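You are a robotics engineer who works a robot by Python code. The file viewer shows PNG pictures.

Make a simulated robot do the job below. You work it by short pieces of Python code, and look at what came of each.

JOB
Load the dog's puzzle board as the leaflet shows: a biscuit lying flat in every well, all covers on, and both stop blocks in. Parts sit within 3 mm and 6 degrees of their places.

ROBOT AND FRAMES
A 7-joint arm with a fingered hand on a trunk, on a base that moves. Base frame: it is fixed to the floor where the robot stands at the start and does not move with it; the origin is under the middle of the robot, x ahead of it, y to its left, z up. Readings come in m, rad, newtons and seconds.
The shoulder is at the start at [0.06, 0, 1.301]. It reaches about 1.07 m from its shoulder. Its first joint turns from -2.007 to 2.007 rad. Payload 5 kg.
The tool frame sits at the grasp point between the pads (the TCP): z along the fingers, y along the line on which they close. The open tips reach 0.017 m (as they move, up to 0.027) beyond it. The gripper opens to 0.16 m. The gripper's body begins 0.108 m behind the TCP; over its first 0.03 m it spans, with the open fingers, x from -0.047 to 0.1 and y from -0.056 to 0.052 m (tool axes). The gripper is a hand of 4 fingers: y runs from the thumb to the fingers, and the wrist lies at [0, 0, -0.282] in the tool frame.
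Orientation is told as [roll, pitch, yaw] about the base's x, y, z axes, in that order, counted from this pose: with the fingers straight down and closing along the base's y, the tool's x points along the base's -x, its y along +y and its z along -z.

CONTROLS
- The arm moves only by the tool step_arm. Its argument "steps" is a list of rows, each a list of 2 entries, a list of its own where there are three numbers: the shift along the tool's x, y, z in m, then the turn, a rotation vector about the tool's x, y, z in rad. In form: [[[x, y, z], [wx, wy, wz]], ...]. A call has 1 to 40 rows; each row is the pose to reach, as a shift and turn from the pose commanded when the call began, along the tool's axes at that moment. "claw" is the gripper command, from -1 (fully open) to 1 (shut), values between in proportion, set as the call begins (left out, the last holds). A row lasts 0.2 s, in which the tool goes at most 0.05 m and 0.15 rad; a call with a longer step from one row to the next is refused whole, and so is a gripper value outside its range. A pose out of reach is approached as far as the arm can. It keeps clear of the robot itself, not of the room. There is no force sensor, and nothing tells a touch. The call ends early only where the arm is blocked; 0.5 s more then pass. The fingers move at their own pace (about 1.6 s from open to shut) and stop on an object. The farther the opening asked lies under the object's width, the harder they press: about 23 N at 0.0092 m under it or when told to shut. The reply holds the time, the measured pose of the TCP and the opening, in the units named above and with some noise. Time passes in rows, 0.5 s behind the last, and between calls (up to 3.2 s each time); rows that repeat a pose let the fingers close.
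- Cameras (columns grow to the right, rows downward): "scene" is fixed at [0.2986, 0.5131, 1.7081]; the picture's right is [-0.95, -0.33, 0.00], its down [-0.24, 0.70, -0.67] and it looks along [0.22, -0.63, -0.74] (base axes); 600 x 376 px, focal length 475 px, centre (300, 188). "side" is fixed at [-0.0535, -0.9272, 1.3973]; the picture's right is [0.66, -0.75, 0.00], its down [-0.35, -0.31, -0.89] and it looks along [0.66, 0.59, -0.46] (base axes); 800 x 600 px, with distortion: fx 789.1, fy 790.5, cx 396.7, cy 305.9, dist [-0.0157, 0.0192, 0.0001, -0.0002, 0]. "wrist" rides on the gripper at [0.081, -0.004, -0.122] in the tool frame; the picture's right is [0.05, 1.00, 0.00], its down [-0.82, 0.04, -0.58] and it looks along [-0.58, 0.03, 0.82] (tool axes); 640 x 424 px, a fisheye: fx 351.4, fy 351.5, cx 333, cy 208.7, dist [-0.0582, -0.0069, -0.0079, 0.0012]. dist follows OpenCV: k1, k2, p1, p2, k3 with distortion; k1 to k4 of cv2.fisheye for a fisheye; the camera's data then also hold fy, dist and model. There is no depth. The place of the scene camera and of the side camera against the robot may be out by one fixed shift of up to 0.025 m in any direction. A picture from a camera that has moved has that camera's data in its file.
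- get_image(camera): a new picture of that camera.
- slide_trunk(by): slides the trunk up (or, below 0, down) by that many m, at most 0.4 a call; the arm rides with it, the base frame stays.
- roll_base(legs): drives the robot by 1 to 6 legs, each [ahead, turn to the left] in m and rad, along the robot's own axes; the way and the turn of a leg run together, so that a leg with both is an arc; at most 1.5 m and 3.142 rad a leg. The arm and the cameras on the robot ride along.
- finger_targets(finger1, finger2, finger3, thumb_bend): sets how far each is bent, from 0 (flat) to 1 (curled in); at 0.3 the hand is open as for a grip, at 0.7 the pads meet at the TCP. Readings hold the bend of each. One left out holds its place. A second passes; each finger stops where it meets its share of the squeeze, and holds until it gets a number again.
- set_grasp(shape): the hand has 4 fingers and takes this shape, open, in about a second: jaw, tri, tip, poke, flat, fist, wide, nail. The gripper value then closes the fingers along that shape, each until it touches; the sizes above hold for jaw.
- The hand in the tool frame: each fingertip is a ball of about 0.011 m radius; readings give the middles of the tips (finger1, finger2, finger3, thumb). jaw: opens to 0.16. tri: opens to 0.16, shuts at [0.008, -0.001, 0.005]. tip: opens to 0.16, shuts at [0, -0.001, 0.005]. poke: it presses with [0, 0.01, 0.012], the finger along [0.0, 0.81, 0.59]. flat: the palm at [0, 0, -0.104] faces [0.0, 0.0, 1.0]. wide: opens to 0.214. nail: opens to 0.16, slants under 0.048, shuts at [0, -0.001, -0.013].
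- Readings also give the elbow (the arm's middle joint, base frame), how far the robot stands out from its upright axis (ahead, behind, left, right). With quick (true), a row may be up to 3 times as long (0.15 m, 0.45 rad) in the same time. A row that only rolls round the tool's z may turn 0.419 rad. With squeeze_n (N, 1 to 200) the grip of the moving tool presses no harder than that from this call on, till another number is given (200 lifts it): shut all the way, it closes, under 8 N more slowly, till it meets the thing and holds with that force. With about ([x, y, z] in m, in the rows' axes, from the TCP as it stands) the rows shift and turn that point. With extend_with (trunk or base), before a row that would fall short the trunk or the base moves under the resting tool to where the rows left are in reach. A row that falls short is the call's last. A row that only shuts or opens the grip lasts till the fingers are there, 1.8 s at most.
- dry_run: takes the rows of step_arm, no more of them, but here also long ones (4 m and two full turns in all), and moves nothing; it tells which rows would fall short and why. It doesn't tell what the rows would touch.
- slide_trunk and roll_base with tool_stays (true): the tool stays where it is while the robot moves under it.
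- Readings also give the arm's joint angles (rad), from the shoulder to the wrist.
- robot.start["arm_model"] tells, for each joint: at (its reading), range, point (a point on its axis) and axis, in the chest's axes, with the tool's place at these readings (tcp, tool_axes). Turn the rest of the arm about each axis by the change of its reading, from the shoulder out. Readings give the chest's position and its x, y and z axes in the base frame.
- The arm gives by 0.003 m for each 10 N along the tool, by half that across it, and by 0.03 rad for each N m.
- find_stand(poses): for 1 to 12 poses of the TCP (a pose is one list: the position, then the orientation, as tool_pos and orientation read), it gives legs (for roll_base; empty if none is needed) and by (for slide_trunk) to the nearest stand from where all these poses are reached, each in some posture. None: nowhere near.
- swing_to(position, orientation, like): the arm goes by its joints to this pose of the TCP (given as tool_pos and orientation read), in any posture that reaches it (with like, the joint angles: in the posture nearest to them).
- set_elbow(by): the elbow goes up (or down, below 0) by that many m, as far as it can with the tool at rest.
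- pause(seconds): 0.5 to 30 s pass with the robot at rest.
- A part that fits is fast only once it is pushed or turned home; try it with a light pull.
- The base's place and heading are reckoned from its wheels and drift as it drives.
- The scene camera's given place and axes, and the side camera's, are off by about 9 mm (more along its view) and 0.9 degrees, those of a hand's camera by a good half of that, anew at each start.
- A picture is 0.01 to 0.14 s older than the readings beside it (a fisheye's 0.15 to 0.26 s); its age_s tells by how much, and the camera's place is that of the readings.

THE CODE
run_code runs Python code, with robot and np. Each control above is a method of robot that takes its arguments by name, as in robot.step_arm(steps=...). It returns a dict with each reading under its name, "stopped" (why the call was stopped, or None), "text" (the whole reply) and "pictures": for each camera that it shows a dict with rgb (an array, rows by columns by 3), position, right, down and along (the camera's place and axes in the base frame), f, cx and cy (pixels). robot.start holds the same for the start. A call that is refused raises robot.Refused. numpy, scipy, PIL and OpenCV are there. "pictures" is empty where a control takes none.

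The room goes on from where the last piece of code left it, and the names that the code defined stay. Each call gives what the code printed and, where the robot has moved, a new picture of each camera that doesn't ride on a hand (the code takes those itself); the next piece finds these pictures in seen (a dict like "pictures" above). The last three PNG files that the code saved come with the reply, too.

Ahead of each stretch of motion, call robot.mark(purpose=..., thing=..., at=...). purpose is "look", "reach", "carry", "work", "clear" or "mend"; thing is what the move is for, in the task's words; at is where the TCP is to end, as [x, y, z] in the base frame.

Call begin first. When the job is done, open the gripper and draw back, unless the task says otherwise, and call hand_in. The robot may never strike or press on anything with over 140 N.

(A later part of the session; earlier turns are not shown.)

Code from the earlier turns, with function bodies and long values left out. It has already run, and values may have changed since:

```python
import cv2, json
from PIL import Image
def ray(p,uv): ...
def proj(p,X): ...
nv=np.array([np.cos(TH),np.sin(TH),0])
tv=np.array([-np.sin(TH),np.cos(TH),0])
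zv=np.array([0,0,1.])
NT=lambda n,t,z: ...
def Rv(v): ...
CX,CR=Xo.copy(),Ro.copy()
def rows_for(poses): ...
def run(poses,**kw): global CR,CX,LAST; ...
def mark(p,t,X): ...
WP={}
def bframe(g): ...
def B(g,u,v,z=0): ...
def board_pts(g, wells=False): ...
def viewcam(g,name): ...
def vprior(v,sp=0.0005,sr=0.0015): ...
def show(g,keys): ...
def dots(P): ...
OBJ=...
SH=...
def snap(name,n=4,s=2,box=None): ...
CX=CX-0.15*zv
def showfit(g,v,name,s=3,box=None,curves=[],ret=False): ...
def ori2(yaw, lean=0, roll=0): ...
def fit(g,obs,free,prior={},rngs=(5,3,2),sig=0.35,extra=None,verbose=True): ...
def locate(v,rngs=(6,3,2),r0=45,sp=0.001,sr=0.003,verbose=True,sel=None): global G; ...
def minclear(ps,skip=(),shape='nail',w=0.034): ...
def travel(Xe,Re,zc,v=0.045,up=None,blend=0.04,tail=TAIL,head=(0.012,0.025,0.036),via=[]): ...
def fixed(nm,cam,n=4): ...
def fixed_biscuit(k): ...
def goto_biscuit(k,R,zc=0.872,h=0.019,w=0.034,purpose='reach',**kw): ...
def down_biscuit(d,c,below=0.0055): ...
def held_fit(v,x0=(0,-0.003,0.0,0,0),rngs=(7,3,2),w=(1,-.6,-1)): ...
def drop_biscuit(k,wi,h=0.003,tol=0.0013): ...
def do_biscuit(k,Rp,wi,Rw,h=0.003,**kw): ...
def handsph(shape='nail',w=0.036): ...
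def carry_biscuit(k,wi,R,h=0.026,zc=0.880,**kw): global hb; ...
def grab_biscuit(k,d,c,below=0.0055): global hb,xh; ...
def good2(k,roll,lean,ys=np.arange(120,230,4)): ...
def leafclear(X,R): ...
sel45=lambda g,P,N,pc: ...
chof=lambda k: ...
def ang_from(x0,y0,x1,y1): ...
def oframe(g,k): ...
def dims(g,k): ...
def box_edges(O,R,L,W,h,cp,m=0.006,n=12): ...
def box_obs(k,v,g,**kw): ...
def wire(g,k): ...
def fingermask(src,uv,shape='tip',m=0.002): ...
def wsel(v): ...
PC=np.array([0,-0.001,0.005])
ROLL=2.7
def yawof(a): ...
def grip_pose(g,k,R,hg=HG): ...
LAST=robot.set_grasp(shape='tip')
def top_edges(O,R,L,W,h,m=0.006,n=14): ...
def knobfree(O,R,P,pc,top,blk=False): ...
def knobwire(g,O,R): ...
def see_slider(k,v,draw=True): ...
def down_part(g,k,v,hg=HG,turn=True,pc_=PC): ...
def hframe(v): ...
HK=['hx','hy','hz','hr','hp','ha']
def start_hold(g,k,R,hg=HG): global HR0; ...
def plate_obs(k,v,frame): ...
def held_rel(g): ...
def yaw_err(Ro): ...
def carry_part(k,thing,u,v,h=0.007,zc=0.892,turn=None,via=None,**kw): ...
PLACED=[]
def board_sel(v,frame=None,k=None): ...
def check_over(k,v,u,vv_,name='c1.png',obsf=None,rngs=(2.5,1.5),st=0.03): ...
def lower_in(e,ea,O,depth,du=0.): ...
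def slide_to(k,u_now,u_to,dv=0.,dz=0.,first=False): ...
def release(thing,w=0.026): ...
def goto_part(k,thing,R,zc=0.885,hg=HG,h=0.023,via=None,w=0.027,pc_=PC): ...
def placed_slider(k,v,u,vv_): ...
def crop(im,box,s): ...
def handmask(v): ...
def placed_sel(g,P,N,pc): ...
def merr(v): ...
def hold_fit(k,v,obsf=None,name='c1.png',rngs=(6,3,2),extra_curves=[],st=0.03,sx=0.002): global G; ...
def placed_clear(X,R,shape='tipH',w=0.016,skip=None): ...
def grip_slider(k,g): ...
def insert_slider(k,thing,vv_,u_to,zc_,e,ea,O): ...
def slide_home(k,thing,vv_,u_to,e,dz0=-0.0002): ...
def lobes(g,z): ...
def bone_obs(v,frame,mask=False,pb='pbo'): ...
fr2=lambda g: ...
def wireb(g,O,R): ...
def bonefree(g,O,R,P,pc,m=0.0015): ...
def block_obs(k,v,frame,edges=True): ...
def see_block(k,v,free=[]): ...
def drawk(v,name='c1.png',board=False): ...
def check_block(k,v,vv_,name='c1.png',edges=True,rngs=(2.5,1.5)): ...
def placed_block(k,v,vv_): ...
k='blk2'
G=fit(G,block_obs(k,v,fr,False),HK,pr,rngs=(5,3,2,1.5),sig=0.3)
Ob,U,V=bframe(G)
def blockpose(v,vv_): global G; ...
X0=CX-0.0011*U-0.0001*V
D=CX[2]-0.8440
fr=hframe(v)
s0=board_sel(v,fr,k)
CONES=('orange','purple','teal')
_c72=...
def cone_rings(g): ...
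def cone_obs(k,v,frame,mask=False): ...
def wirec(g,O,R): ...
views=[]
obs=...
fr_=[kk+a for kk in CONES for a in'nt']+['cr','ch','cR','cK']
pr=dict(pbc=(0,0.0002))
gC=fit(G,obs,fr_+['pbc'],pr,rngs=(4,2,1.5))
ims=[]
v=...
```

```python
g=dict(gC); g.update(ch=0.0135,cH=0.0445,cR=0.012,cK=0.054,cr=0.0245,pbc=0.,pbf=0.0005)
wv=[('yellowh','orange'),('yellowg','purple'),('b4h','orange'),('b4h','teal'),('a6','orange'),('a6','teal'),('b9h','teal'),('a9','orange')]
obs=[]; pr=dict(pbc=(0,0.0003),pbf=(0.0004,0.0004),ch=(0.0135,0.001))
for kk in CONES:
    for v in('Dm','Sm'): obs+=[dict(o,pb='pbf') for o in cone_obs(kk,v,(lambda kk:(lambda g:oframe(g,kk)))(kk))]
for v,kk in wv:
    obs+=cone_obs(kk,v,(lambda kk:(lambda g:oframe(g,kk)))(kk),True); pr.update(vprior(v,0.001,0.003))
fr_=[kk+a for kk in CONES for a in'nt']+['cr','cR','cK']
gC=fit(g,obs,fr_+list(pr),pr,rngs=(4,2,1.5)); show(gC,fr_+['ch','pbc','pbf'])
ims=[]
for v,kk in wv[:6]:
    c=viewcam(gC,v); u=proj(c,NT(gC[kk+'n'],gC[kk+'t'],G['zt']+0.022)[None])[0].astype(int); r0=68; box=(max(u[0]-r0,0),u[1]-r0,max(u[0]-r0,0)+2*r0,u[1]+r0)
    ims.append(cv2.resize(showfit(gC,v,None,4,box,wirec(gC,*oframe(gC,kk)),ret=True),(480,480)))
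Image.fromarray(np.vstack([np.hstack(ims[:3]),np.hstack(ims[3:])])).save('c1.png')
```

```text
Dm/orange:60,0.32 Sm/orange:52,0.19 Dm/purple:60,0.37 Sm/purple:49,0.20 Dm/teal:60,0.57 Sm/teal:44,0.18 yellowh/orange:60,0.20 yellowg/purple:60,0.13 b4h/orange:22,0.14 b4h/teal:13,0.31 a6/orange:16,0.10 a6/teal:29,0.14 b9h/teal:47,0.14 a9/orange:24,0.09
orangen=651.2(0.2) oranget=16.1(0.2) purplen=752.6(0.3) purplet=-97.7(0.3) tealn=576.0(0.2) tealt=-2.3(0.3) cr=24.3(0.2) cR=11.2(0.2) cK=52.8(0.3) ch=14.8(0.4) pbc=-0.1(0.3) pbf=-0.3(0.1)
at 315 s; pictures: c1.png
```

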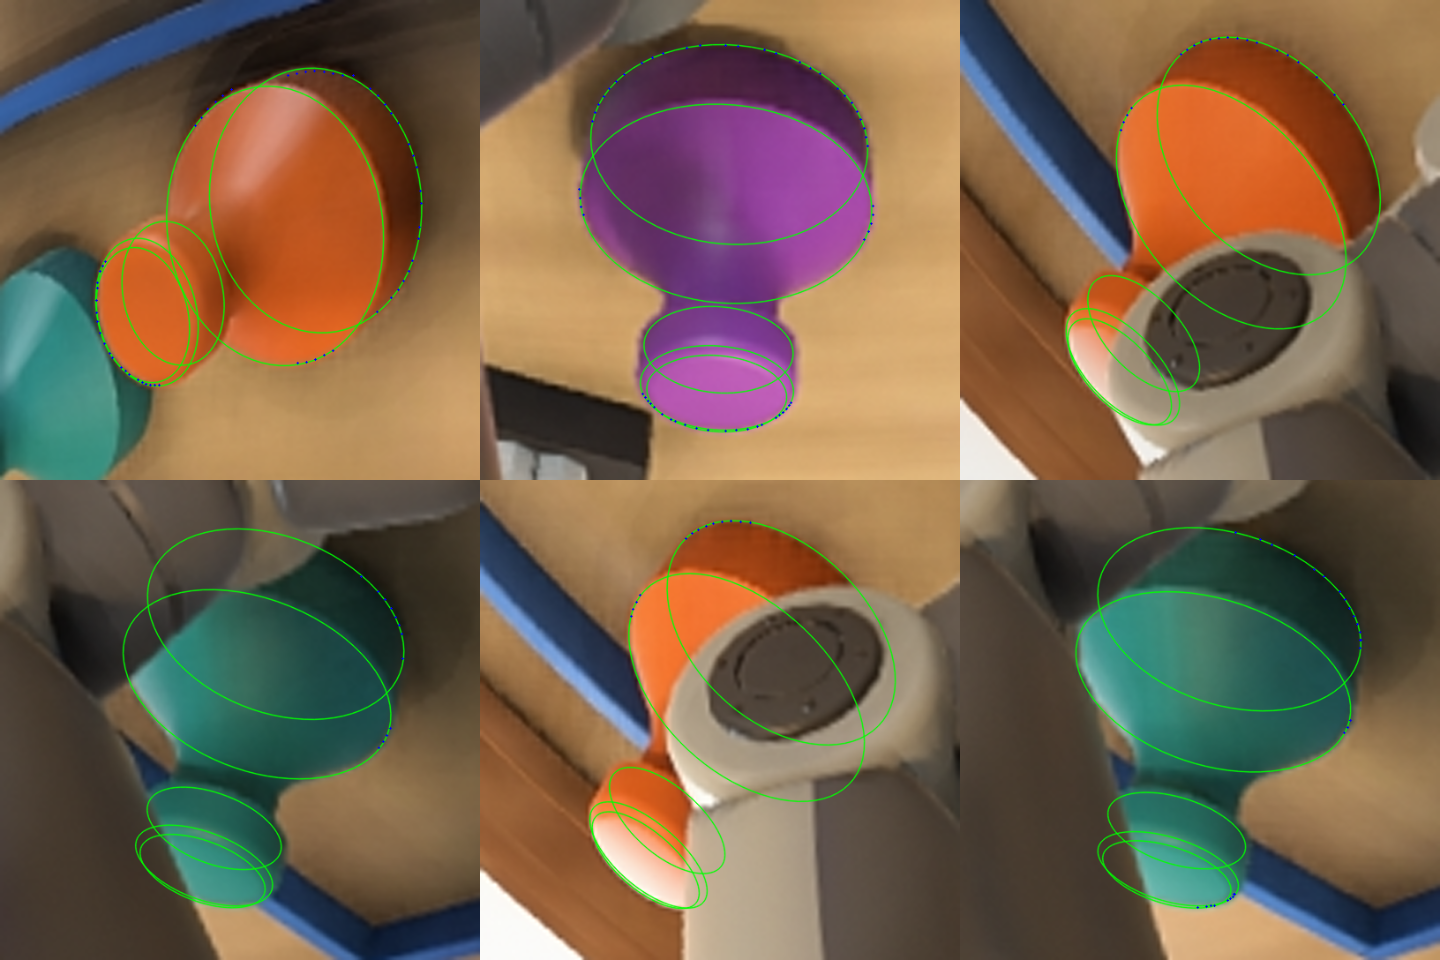

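```python
for a in [kk+a for kk in CONES for a in'nt']+['cr','cR','cK','pbc','pbf']: G[a]=gC[a]
G.update(ch=0.0143,cH=0.0442,cR=0.0114)
for kk in CONES: OBJ[kk]=(G[kk+'n'],G[kk+'t'],'c')
SH['c']=[(0.0245,0.016),(0.018,0.028),(0.012,0.054)]
HGC=0.0478; RC=ori2(230,5,ROLL)
for kk,u in(('teal',G['ps']),('purple',0),('orange',-G['ps'])):
    X=B(G,u,0,-G['dz']+HGC)[0]-RC@PC; P0=list(PLACED)
    PLACED+=[(uu,0,'c') for uu in(G['ps'],0) if uu>u+0.01]
    print(kk,'place',placed_clear(X,RC,'tipH',0.023),placed_clear(X,RC,'tip',0.033),robot.dry_run(steps=rows_for([(X+0.06*zv,RC),(X,RC)]))['text'][:22]); PLACED[:]=P0
def see_cone(k,v):
    g=fit(G,cone_obs(k,v,lambda g:oframe(g,k),True),[k+a for a in'nt'],{},rngs=(7,3,2))
    print(k,'from map mm',[round(1000*(g[k+a]-G[k+a]),1) for a in'nt']); showfit(g,v,'c1.png',4,(200,60,470,270),wirec(g,*oframe(g,k))); return g
k='teal'
goto_part(k,'teal cone',RC,zc=0.895,hg=HGC,h=0.020,w=0.033)
g=see_cone(k,k+'h')
```

```text
teal place (0.0153, 'k7') (0.0253, 'k6') every row is in reach

purple place (0.0126, 's0') (0.0303, 's0') every row is in reach

orange place (0.0242, 's0') (0.0334, 's0') every row is in reach

17 rows (np.float64(0.03687240711330779), 'orange') leaf 0.19501003662817068 grip (np.float64(0.03131083960650216), 'orange') (np.float64(0.022402158805482655), 'orange') every row is in reach

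t 319.1 at [ 0.5772 -0.0038  0.8587] err mm [ 0.7 -0.7  0.2] mrad [-2. -1.  3.] w 0.0326 q [-0.159, 0.454, 0.363, 2.323, -0.45, 0.372, 0.81] chest 1.1526
tealh/teal:53,0.48
teal from map mm [np.float64(-1.0), np.float64(-1.2)]
at 319 s; pictures: scene, side, c1.png
```

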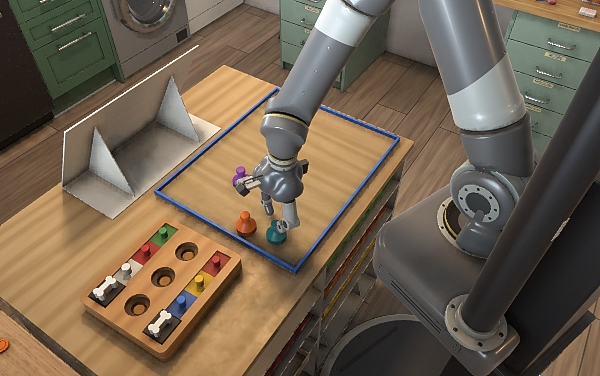

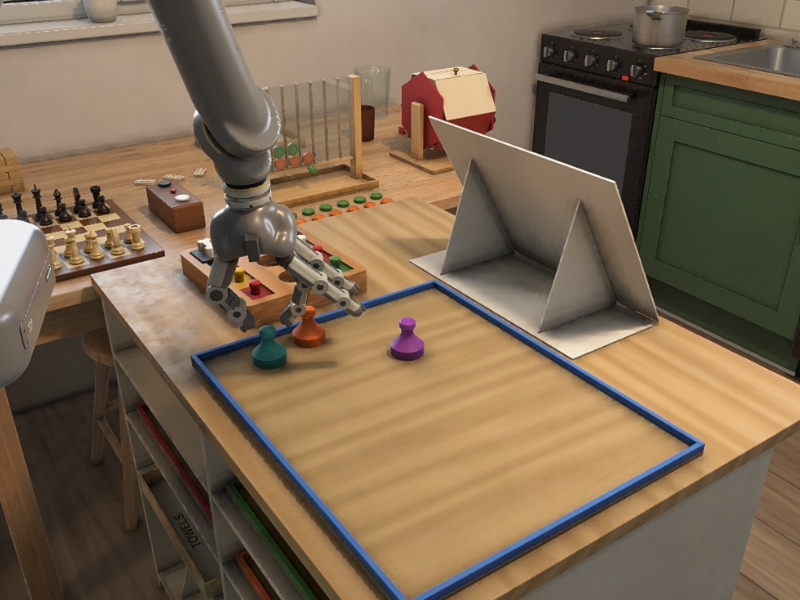

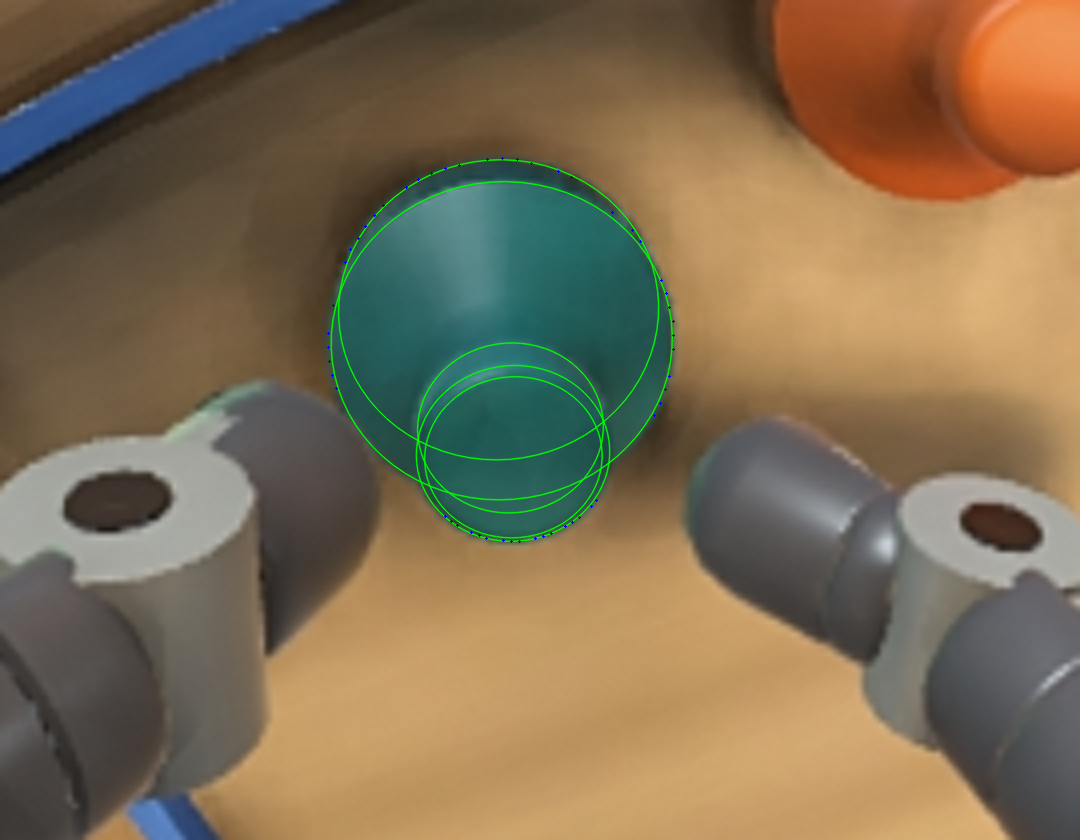

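```python
def cone_hold(k,v,rngs=(4,2,1.5),name='c1.png',board=False,pri=None):
    global G
    fr=hframe(v); tp=WP[v]['tips']; mid=(tp[1]+tp[3])/2
    def ex(h):
        R=Rv([h['hr'],h['hp'],0])@HR0; p=np.array([h['hx'],h['hy'],h['hz']])+R[:,2]*G['hg']
        return np.array([(p[0]-0)/0.002,(p[1]-mid[1])/0.0015,(p[2]-mid[2])/0.0012])
    pr={'hr':(0,0.03),'hp':(0,0.03)}; pr.update(pri or {})
    G=fit(G,cone_obs(k,v,fr,True),HK[:5],pr,rngs=rngs,extra=ex,sig=0.3); show(G,HK[:5])
    O,R=fr(G); print(' tilt deg n,t',np.degrees([R[:,2]@nv,R[:,2]@tv]).round(1),'bottom over tray',round((O[2]-G['zt'])*1000,1))
    if name: showfit(G,v,name,5,(200,60,460,260),wirec(G,O,R)+(dots(board_pts(G)[0]) if board else []))
    return O,R
print(HK)
down_part(g,k,k+'h',hg=HGC,turn=False); start_hold(g,k,CR,hg=HGC-0.0008); print('expect',[round(G[a]*1000,1) for a in('hx','hy','hz')])
run([(CX,CR)],claw=1,squeeze_n=10); print(LAST['fingertips'],CX[2]); snap(k+'g',3,0); print(merr(k+'g'))
O,R=cone_hold(k,k+'g')
```

```text
['hx', 'hy', 'hz', 'hr', 'hp', 'ha']
t 320.2 at [ 0.576  -0.0042  0.8379] err mm [ 0.8 -0.3 -0.5] mrad [-2.  2.  2.] w 0.0326 q [-0.201, 0.503, 0.312, 2.321, -0.468, 0.312, 0.852] chest 1.1526
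expect [np.float64(-4.1), np.float64(-3.2), np.float64(51.8)]
t 321.7 at [ 0.5762 -0.0043  0.838 ] err mm [ 0.9 -0.5 -0.4] mrad [-2.  2.  2.] w 0.0191 q [-0.202, 0.503, 0.311, 2.323, -0.468, 0.312, 0.853] chest 1.1526
[[0.0306, 0.1106, -0.0025], [0.0003, 0.0194, 0.0058], [-0.0297, 0.1082, -0.0029], [0.0002, -0.0213, 0.0043]] 0.8383993369651618
[ 0.5 -0.7 -0.8]
tealg/teal:44,0.14
hx=-3.3(0.2) hy=-3.2(0.1) hz=50.6(0.8) hr=19.4(4.6) hp=-0.7(8.6)
 tilt deg n,t [ 1.  -0.3] bottom over tray 1.3
at 322 s; pictures: scene, side, c1.png
```

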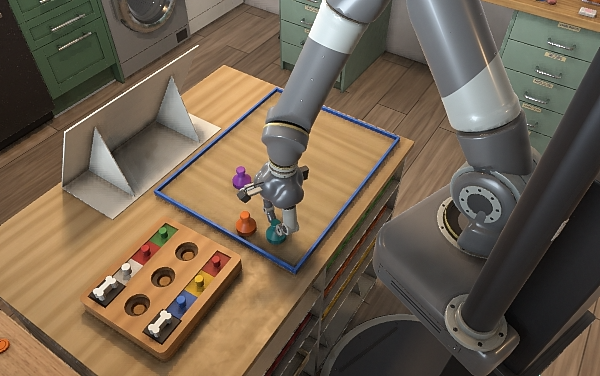

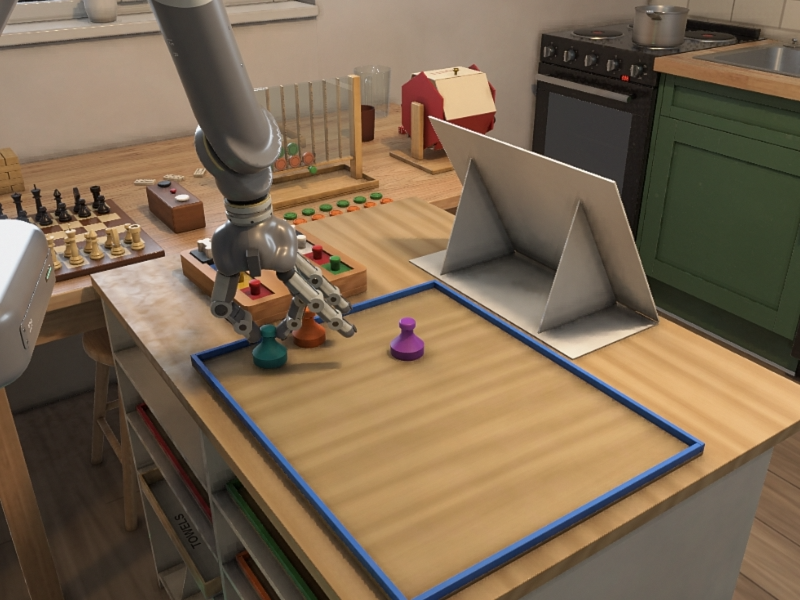

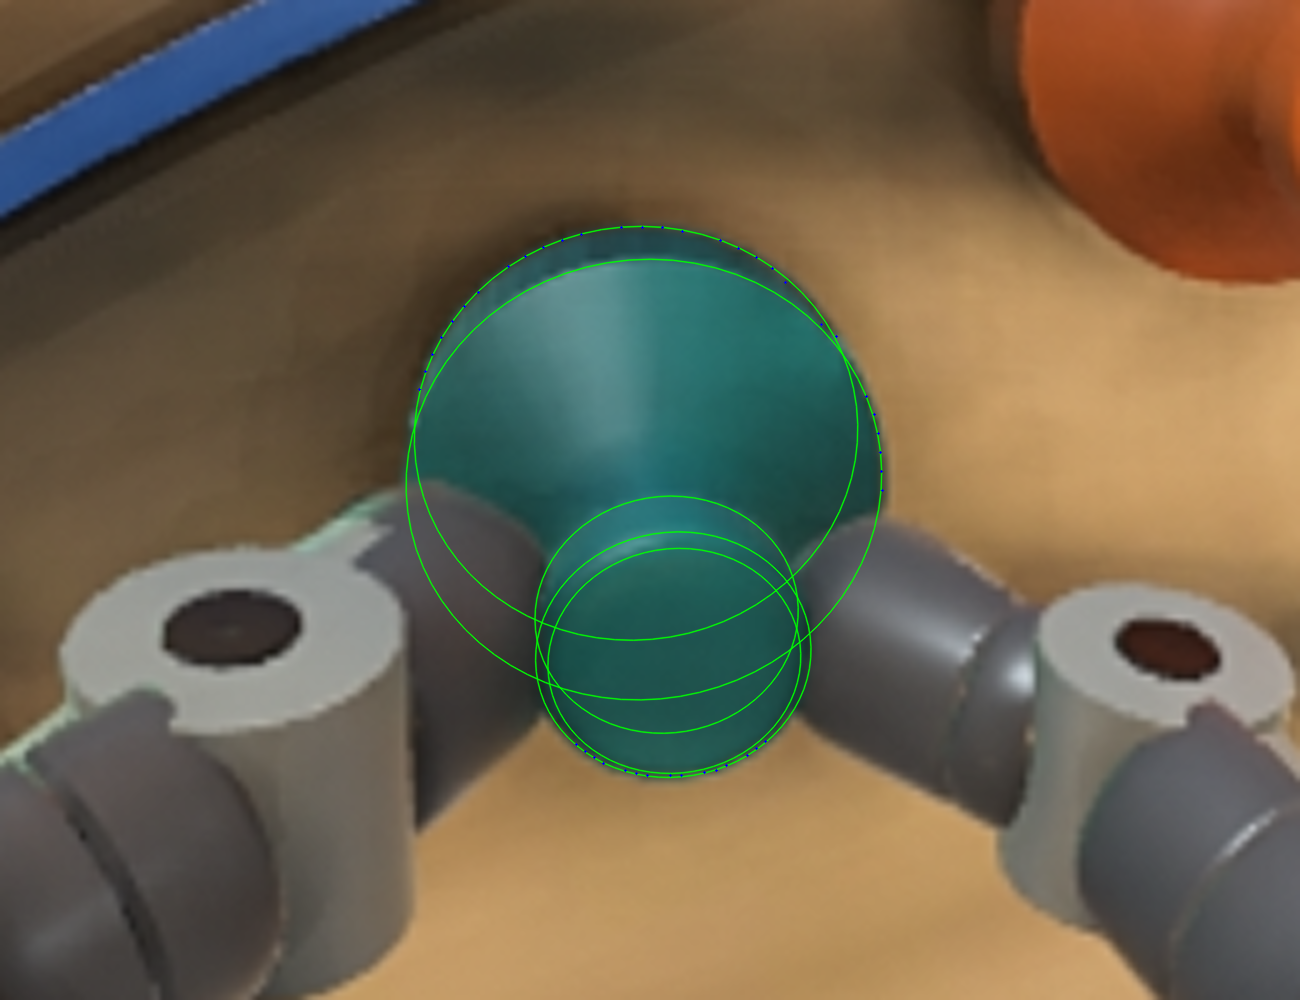

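```python
def cone_calib(k):
    global HZ
    O,R=hframe(k+'g')(G); HZ=G['hz']+(O[2]-G['zt'])-0.0002
    cone_hold(k,k+'g',(2,1.5),None,pri={'hz':(HZ,0.0001)})
def carry_cone(k,u,h=0.004,zc=0.911):
    o,Rh=held_rel(G); X=B(G,u,0,h)[0]-CR@o
    ps=travel(X,CR,zc,v=0.040,head=(0.006,0.014,0.024,0.033))
    # clearance of the held cone's foot
    def foot(X):
        p=X+CR@o; best=9
        for pu,pv,ty in PLACED:
            c=B(G,pu,pv,-G['dz'])[0]; r_,top={'s':(0.0095,0.029),'k':(0.026,0.034),'c':(0.0245,0.054)}[ty]
            best=min(best,np.hypot(max(np.hypot(*(p-c)[:2])-r_-0.0245,0),max(p[2]-c[2]-top,0)))
        for kk,(n,t,ty) in OBJ.items():
            if kk!=k: best=min(best,np.hypot(max(np.hypot(p@nv-n,p@tv-t)-0.049,0),max(p[2]-G['zt']-0.054,0)))
        return best
    print(len(ps),'rows',minclear(ps[3:],[k],'tipH',0.02),min(placed_clear(*p,'tipH',0.02) for p in ps),'foot',round(min(foot(p[0]) for p in ps),4),'leaf',min(leafclear(*p) for p in ps),robot.dry_run(steps=rows_for(ps))['text'][:22])
    mark('carry',k+' cone',X-(h+G['dz'])*zv); run(ps); print(LAST['fingertips']); OBJ.pop(k,None)
def check_cone(k,v,u,name='c1.png'):
    snap(v,4,0); fr=hframe(v); s0=board_sel(v)
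    def sel(g,P,N,pc):
        O,R=fr(g); S=[(0.004,0.0245),(0.012,0.0245),(0.025,0.017),(0.037,0.011),(0.048,0.0135)]; d=ray(pc,proj(pc,P)); ok=s0(g,P,N,pc)
        uv=proj(pc,P); hull=cv2.convexHull(proj(pc,O+np.vstack(cone_rings(g))@R.T).astype(np.float32))
        return ok&np.array([cv2.pointPolygonTest(hull,(float(a),float(b)),True)<-3 for a,b in uv])
    locate(v,r0=0,sel=sel,rngs=(4,2.5,1.5))
    O,R=cone_hold(k,v,(2.5,1.5),name,True,{'hz':(HZ,0.0003)}); Ob,U,V=bframe(G)
    e=np.array([(O-Ob)@U-u,(O-Ob)@V,O[2]-G['zb']]); print(' off place u,v,z mm',(e*1000).round(2),merr(v)); return e,O
cone_calib(k); ZG=CX[2]
carry_cone(k,G['ps'])
e,O=check_cone(k,k+'w',G['ps'])
```

```text
tealg/teal:45,0.18
hx=-3.6(0.1) hy=-3.2(0.1) hz=51.7(0.1) hr=21.2(4.5) hp=10.7(3.3)
 tilt deg n,t [ 0.8 -1. ] bottom over tray 0.2
18 rows (np.float64(0.037708993020477685), 'box4') (0.0292, 'k7') foot 0.022 leaf 0.2614670128700342 every row is in reach

t 325.7 at [0.7003 0.3158 0.8765] err mm [ 1.7 -1.5 -0.4] mrad [-2.  2.  2.] w 0.0183 q [-0.747, 0.834, 0.368, 1.511, -0.632, 0.897, 1.117] chest 1.1527
[[0.0304, 0.0999, 0.0029], [0.0003, 0.0194, 0.0058], [-0.0297, 0.1082, -0.0029], [0.0002, -0.0213, 0.0043]]
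tealw/board:60,0.21
tealw_0=-0.7(0.2) tealw_1=0.1(0.2) tealw_2=0.3(0.5) tealw_3=-0.5(2.3) tealw_4=0.4(2.9) tealw_5=-0.8(1.6)
tealw/teal:46,0.15
hx=-3.2(0.1) hy=-3.3(0.1) hz=51.7(0.3) hr=19.1(4.4) hp=14.1(4.3)
 tilt deg n,t [ 0.7 -1.1] bottom over tray 39.3
 off place u,v,z mm [-0.98 -0.26  4.01] [ 0.6 -1.6 -0.6]
at 326 s; pictures: scene, side, c1.png
```

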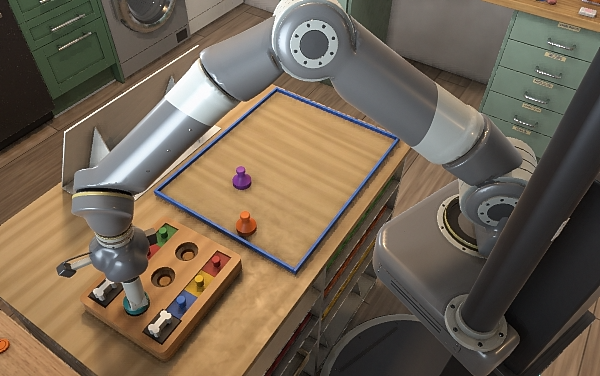

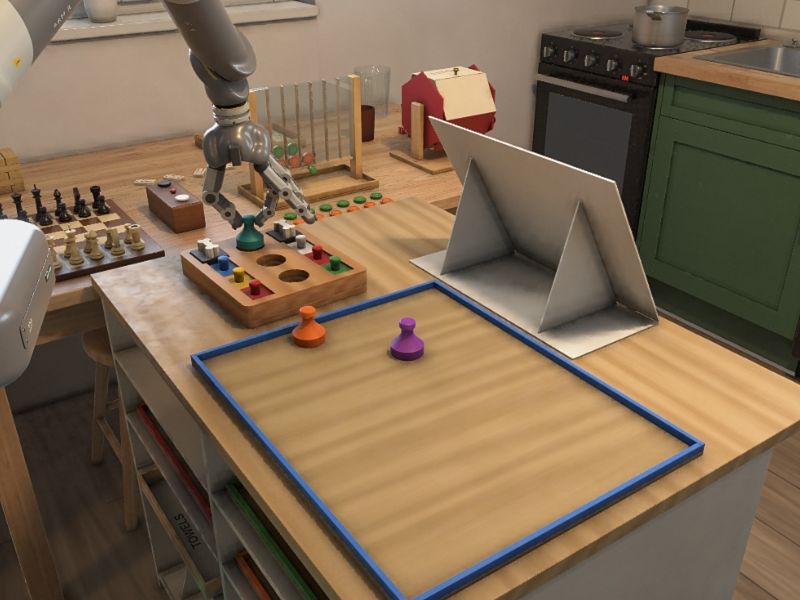

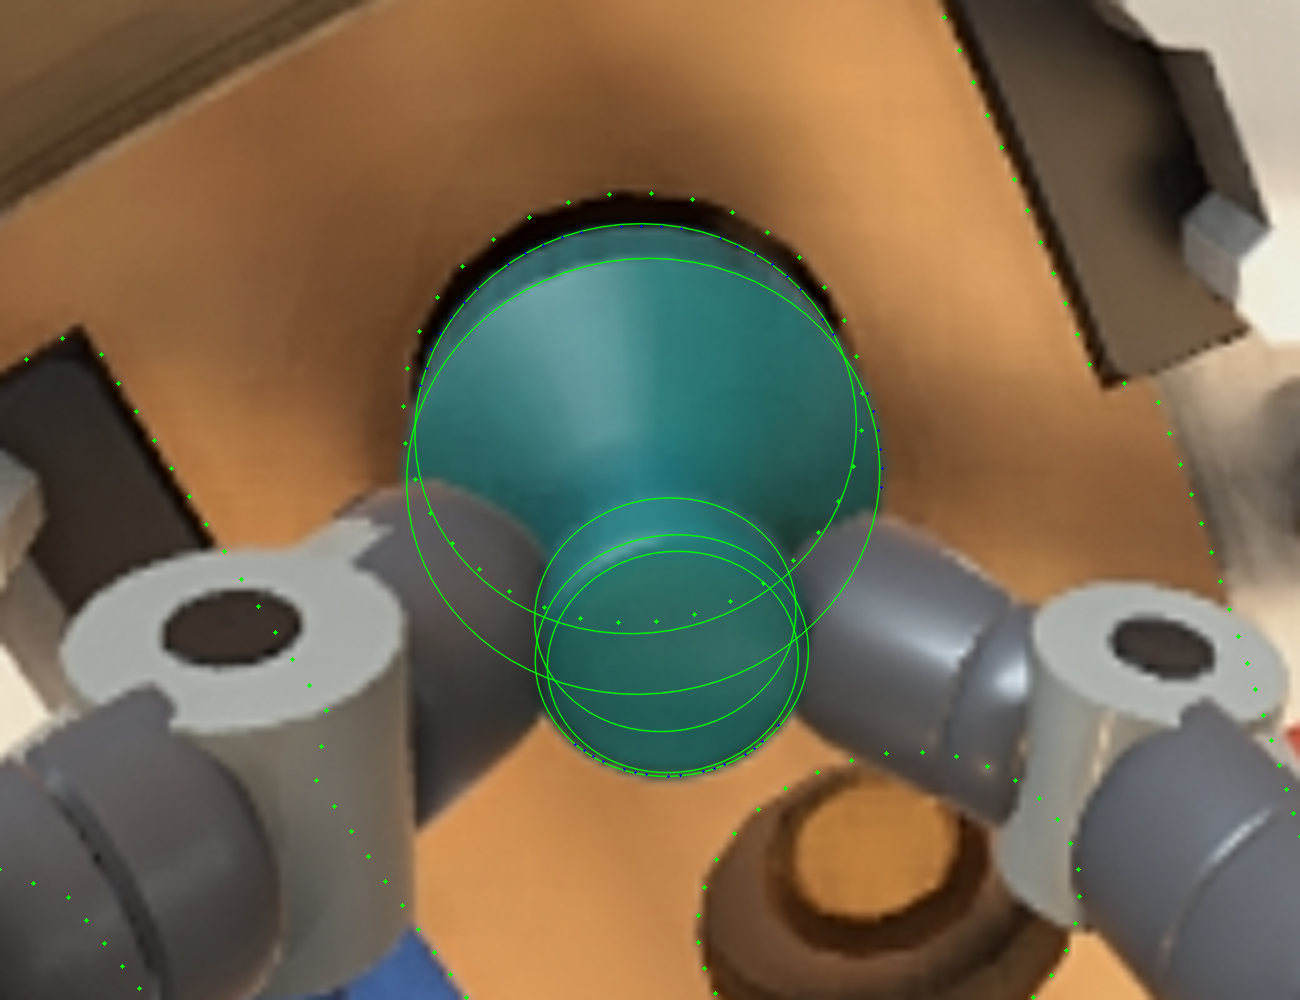

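```python
def seat_cone(k,u,e,drift=(0.0005,-0.0005)):
    Ob,U,V=bframe(G); X0=CX-(e[0]+drift[0])*U-(e[1]+drift[1])*V; D=e[2]+0.0028
    run([(X0-z*zv,CR) for z in(0.001,D*0.55,D-0.0005,D)])
    e,O=check_cone(k,k+'i',u,'c2.png'); m=merr(k+'i')
    if e[2]>-0.0007 or np.hypot(*e[:2])>0.0018: print('HOLD'); return e,O
    X0=CX-0.8*e[0]*U-0.8*e[1]*V; D=CX[2]-(ZG+0.0223-0.0012)
    run([(X0-z*zv,CR) for z in(0.001,D*0.4,D*0.75,D-0.0005,D)])
    return check_cone(k,k+'j',u)
e,O=seat_cone(k,G['ps'],e)
```

```text
t 326.6 at [0.6984 0.318  0.8705] err mm [-1.   0.2  0.4] mrad [-2.  2.  2.] w 0.0183 q [-0.75, 0.846, 0.365, 1.506, -0.634, 0.888, 1.124] chest 1.1527
teali/board:49,0.18
teali_0=-0.0(0.4) teali_1=-0.2(0.4) teali_2=0.3(0.6) teali_3=-0.7(2.4) teali_4=0.2(2.9) teali_5=-0.3(2.3)
teali/teal:46,0.13
hx=-3.3(0.1) hy=-3.2(0.1) hz=51.7(0.3) hr=17.4(4.4) hp=12.9(4.3)
 tilt deg n,t [ 0.6 -0.9] bottom over tray 33.1
 off place u,v,z mm [ 0.36  0.03 -2.12] [-1.3 -0.   0.4]
t 327.7 at [0.6994 0.3175 0.8597] err mm [-0.  -0.   0.2] mrad [-4.  1.  2.] w 0.0184 q [-0.756, 0.864, 0.358, 1.503, -0.634, 0.873, 1.131] chest 1.1528
tealj/board:50,0.16
tealj_0=-0.2(0.4) tealj_1=-0.5(0.4) tealj_2=1.1(0.6) tealj_3=-1.1(2.3) tealj_4=0.1(2.8) tealj_5=0.1(2.1)
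tealj/teal:27,0.14
hx=-4.4(0.3) hy=-2.8(0.2) hz=51.7(0.3) hr=7.8(5.2) hp=-9.2(7.6)
 tilt deg n,t [0.6 0.5] bottom over tray 23.6
 off place u,v,z mm [ -1.09   0.9  -11.69] [0.3 0.7 0.9]
at 328 s; pictures: scene, side, c2.png, c1.png
```

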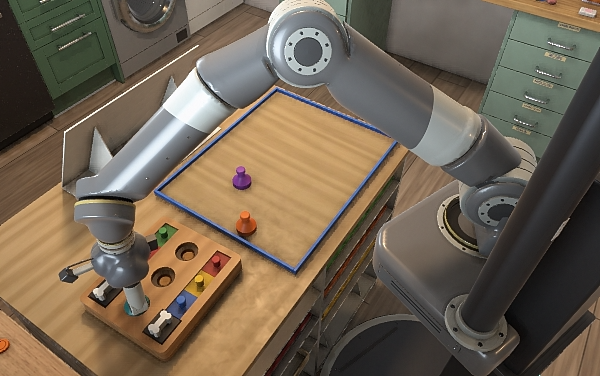

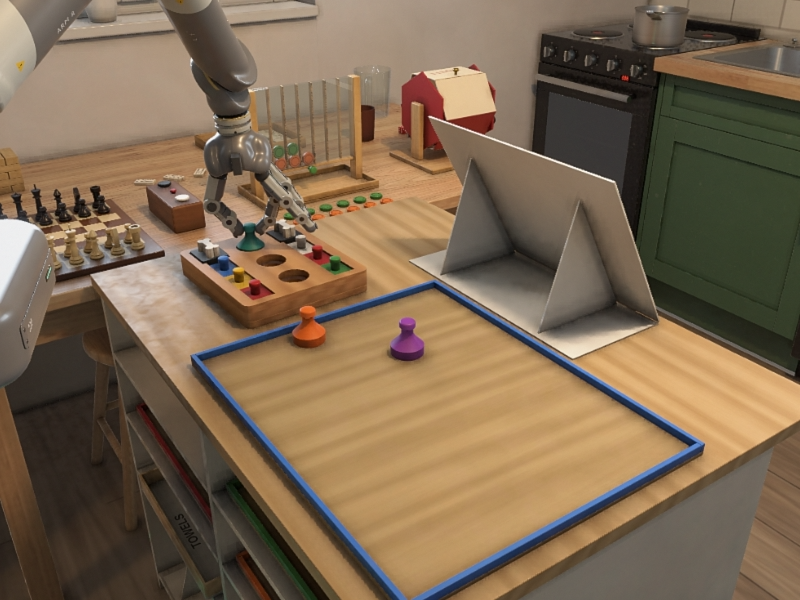

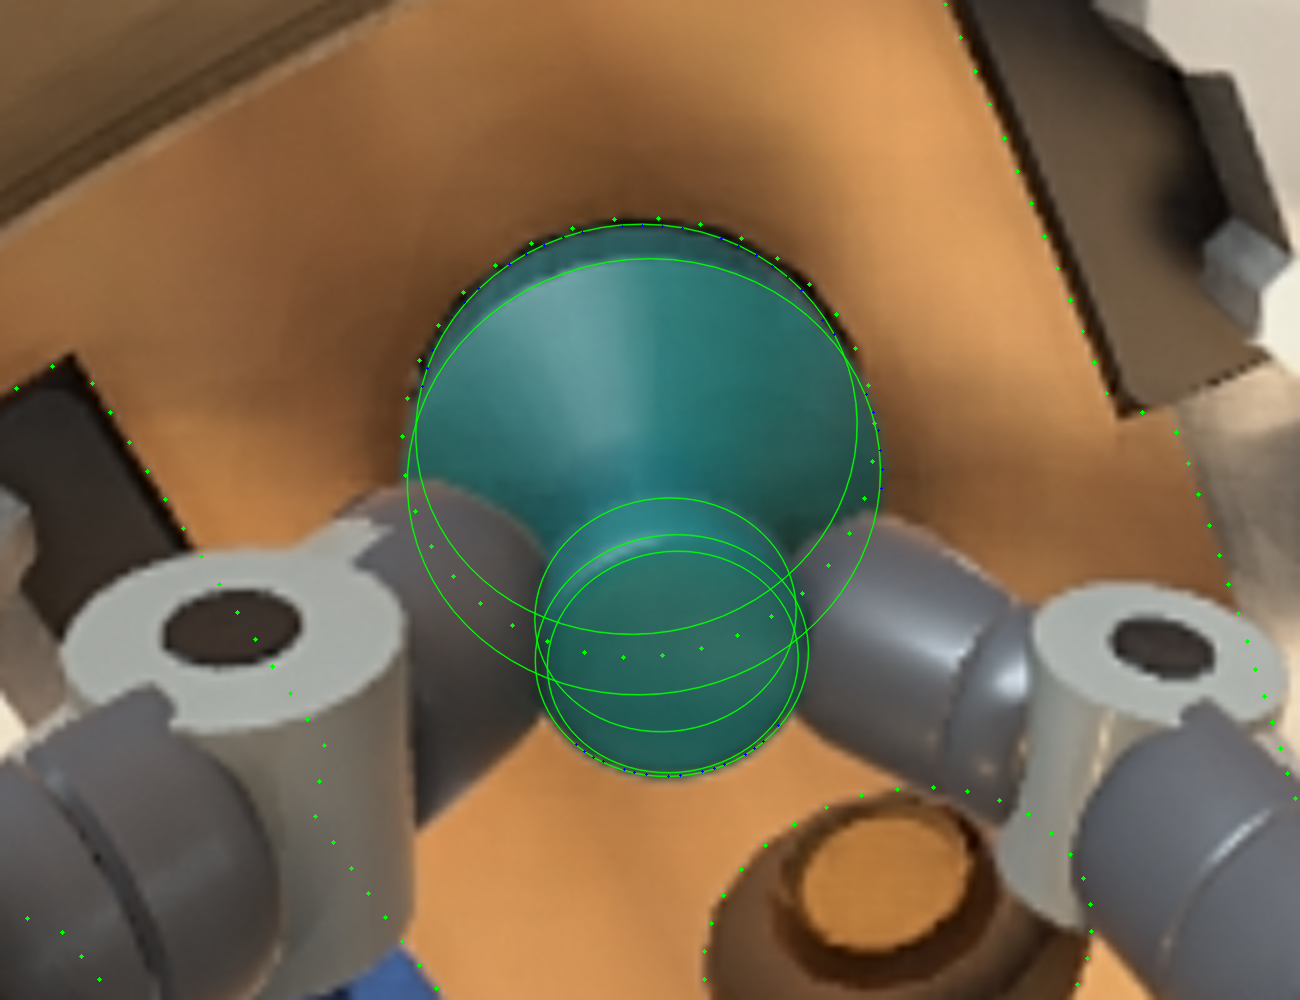

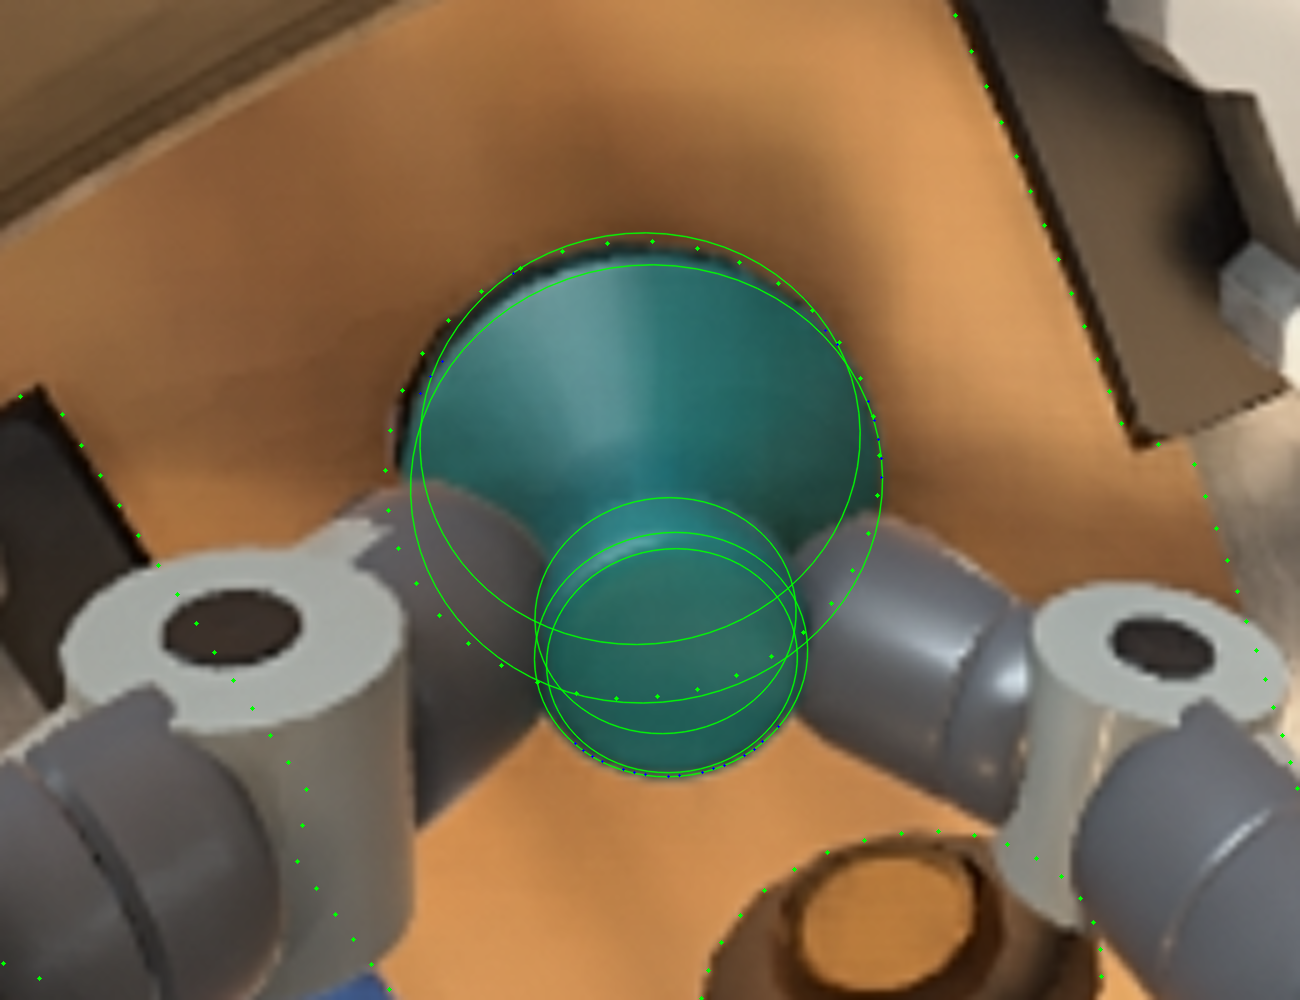

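```python
release('teal cone',w=0.033); PLACED.append((G['ps'],0,'c'))
k='purple'
goto_part(k,'purple cone',RC,zc=0.900,hg=HGC,h=0.020,w=0.033)
g=see_cone(k,k+'h')
cd=fixed('Dm','side',6); cs=fixed('Sm','scene',6)
def placed_cone(k,u):
    fr0=lambda g:(B(g,g['pu'],g['pv'],g['pz'])[0],np.eye(3))
    g=dict(G,pu=u,pv=0.,pz=-G['dz']); obs=[]
    for v in('Dm','Sm'):
        def sil(g): return fr0(g)[0]+np.vstack(cone_rings(g)[1:])
        obs.append(dict(v=v,sil=sil,n=k,w=chof(k),thr=4,mask=False,pb='pbf',k=60))
    g=fit(g,obs,['pu','pv','pz'],{},rngs=(3,2,1.5),verbose=False)
    print(k,'rests at u,v,z mm off',round((g['pu']-u)*1000,1),round(g['pv']*1000,1),round((g['pz']+g['dz'])*1000,1)); return g,fr0
g_,fr0=placed_cone('teal',G['ps'])
Image.fromarray(np.hstack([showfit(g_,'Dm',None,8,(210,200,290,270),wirec(g_,*fr0(g_)),ret=True),showfit(g_,'Sm',None,8,(100,265,170,335),wirec(g_,*fr0(g_)),ret=True)])).save('c2.png')
```

```text
t 329.2 at [0.7004 0.3175 0.8594] err mm [ 1.  -0.  -0.1] mrad [-4.  1.  2.] w 0.0324 q [-0.756, 0.866, 0.358, 1.503, -0.634, 0.871, 1.133] chest 1.1527
[[0.0302, 0.122, -0.0123], [0.0001, 0.0278, 0.0056], [-0.0303, 0.1236, -0.0132], [0.0, -0.0294, 0.0039]]
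18 rows (np.float64(0.0605056833099412), 'box4') leaf 0.1766215811621092 grip (np.float64(0.05864797847530588), 'box0') (np.float64(0.057928560565363774), 'box0') every row is in reach

t 333.0 at [ 0.754  -0.0995  0.8579] err mm [ 0.8 -1.  -0.6] mrad [-2.  2.  2.] w 0.0324 q [0.028, 0.749, 0.401, 1.756, -0.543, 0.735, 0.445] chest 1.1529
purpleh/purple:57,0.36
purple from map mm [np.float64(-0.5), np.float64(-0.0)]
teal rests at u,v,z mm off 0.0 1.0 0.4
at 333 s; pictures: scene, side, c1.png, c2.png
```

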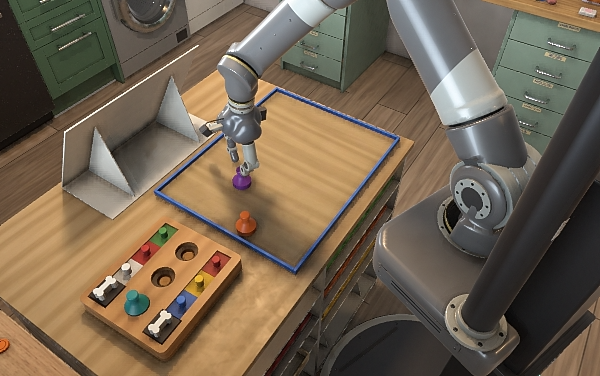

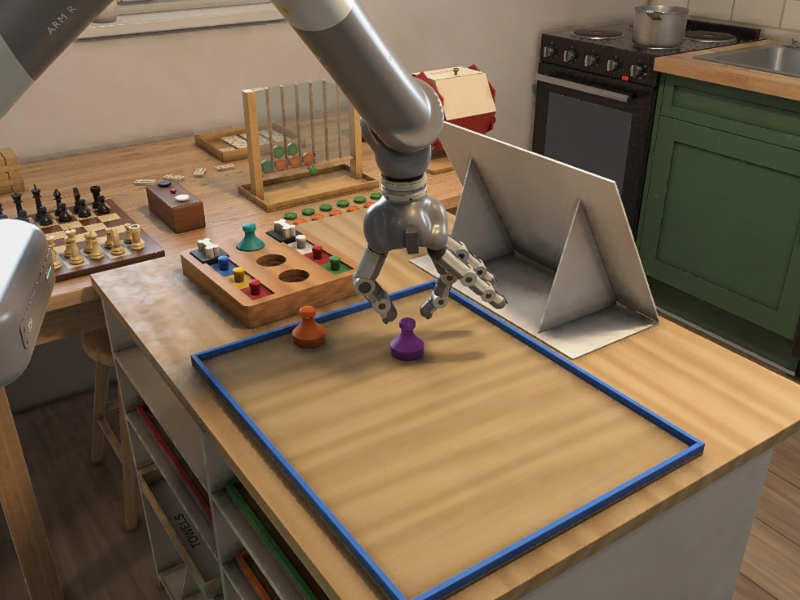

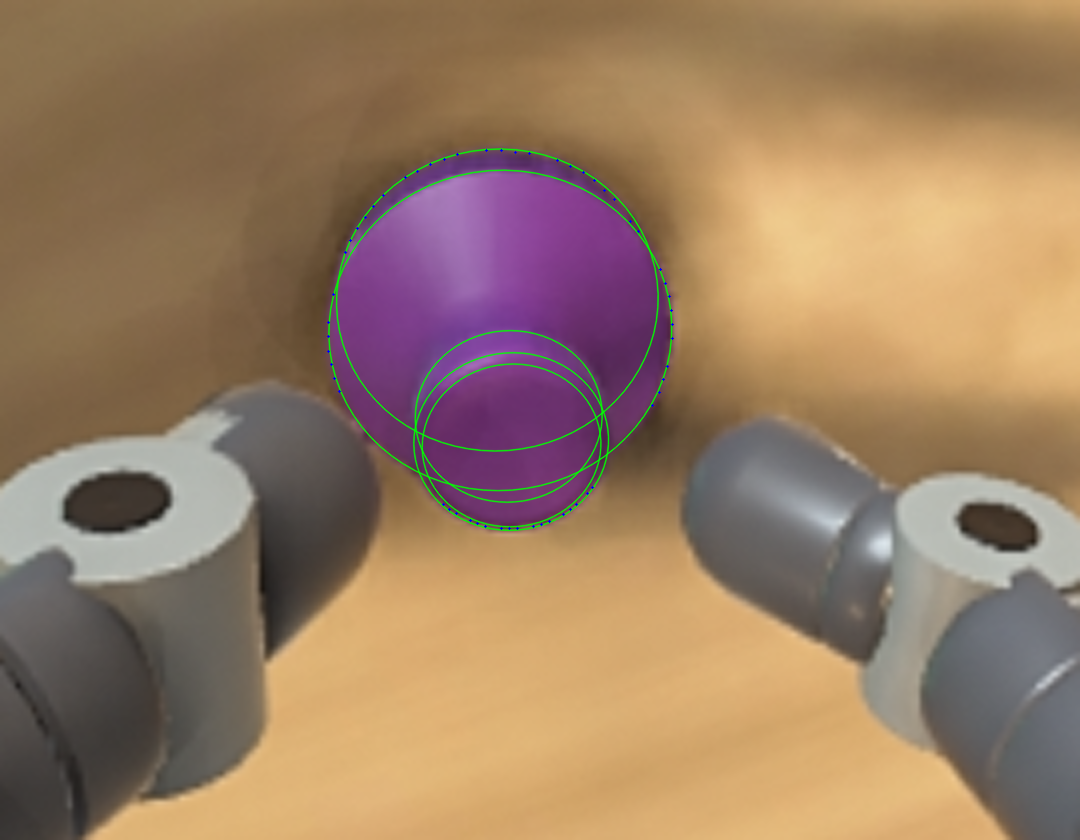

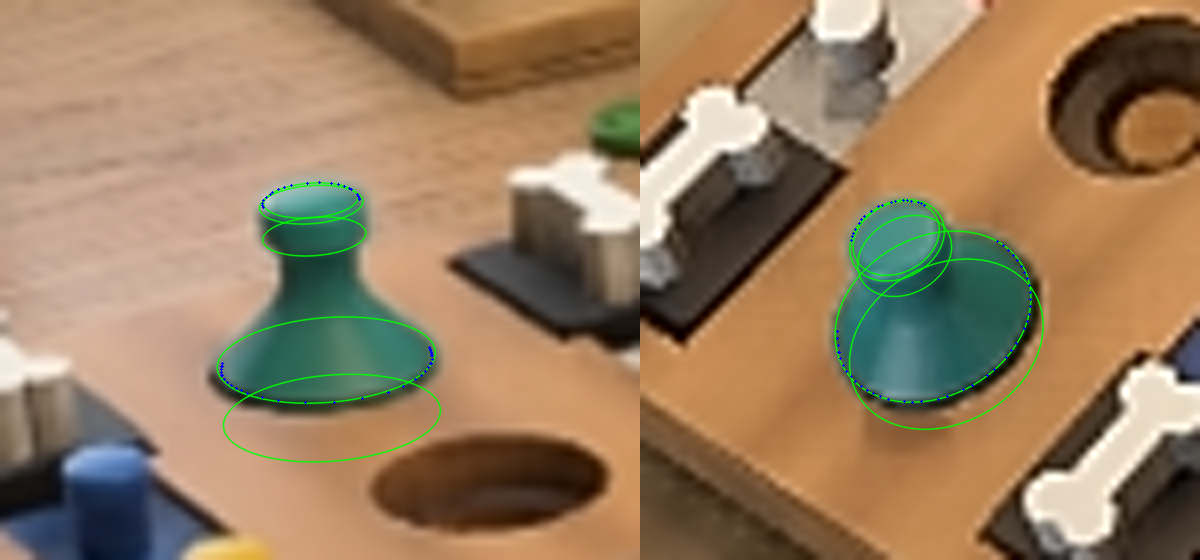

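```python
def grip_cone(k,g):
    global ZG
    down_part(g,k,k+'h',hg=HGC,turn=False); start_hold(g,k,CR,hg=HGC-0.0008)
    run([(CX,CR)],claw=1,squeeze_n=10); print(LAST['fingertips'],CX[2]); snap(k+'g',3,0); print(merr(k+'g'))
    O,R=cone_hold(k,k+'g',name='c2.png'); cone_calib(k); ZG=CX[2]
    return 0.015<LAST['gripper_width']<0.024 and abs(G['hx']+0.004)<0.0025
ok=grip_cone(k,g); print(ok)
if ok:
    carry_cone(k,0.); e,O=check_cone(k,k+'w',0.)
```

```text
t 334.1 at [ 0.7529 -0.0984  0.8384] err mm [ 0.5 -0.8 -0.4] mrad [-4.  1.  2.] w 0.0324 q [0.012, 0.782, 0.384, 1.758, -0.546, 0.691, 0.469] chest 1.1529
t 335.6 at [ 0.7529 -0.0984  0.8384] err mm [ 0.5 -0.8 -0.4] mrad [-2.  2.  2.] w 0.0184 q [0.012, 0.782, 0.384, 1.758, -0.546, 0.691, 0.469] chest 1.1529
[[0.0299, 0.1119, -0.0031], [-0.0001, 0.0196, 0.0063], [-0.0296, 0.111, -0.0038], [0.0, -0.0215, 0.0043]] 0.8388216923861191
[ 0.2 -0.5  0.1]
purpleg/purple:47,0.09
hx=-5.2(0.2) hy=-2.1(0.1) hz=50.8(0.8) hr=-20.1(3.8) hp=-0.2(9.2)
 tilt deg n,t [-1.   0.6] bottom over tray 2.1
purpleg/purple:48,0.12
hx=-5.7(0.1) hy=-2.1(0.1) hz=52.7(0.1) hr=-17.6(3.9) hp=19.2(3.3)
 tilt deg n,t [-1.3 -0.4] bottom over tray 0.2
True
18 rows (np.float64(0.0387521359966234), 'box4') (0.0298, 's0') foot 0.0289 leaf 0.1771109113747791 every row is in reach

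t 339.7 at [0.7011 0.2422 0.8768] err mm [-0.2  0.4 -1.1] mrad [ 5. -0.  0.] w 0.0184 q [-0.604, 0.752, 0.386, 1.67, -0.599, 0.803, 1.052] chest 1.1511
[[0.0291, 0.0939, 0.0054], [-0.0001, 0.0196, 0.0063], [-0.0289, 0.0946, 0.0044], [0.0, -0.0215, 0.0043]]
purplew/board:34,0.24
purplew_0=-0.1(0.2) purplew_1=-0.1(0.2) purplew_2=0.2(0.5) purplew_3=0.0(2.8) purplew_4=0.1(2.9) purplew_5=-0.9(2.4)
purplew/purple:47,0.21
hx=-5.3(0.1) hy=-2.1(0.1) hz=52.5(0.3) hr=-8.8(4.2) hp=25.0(4.5)
 tilt deg n,t [-1.  -1.2] bottom over tray 38.9
 off place u,v,z mm [ 0.24 -0.56  3.67] [-0.9 -0.2 -1.1]
at 340 s; pictures: scene, side, c2.png, c1.png
```

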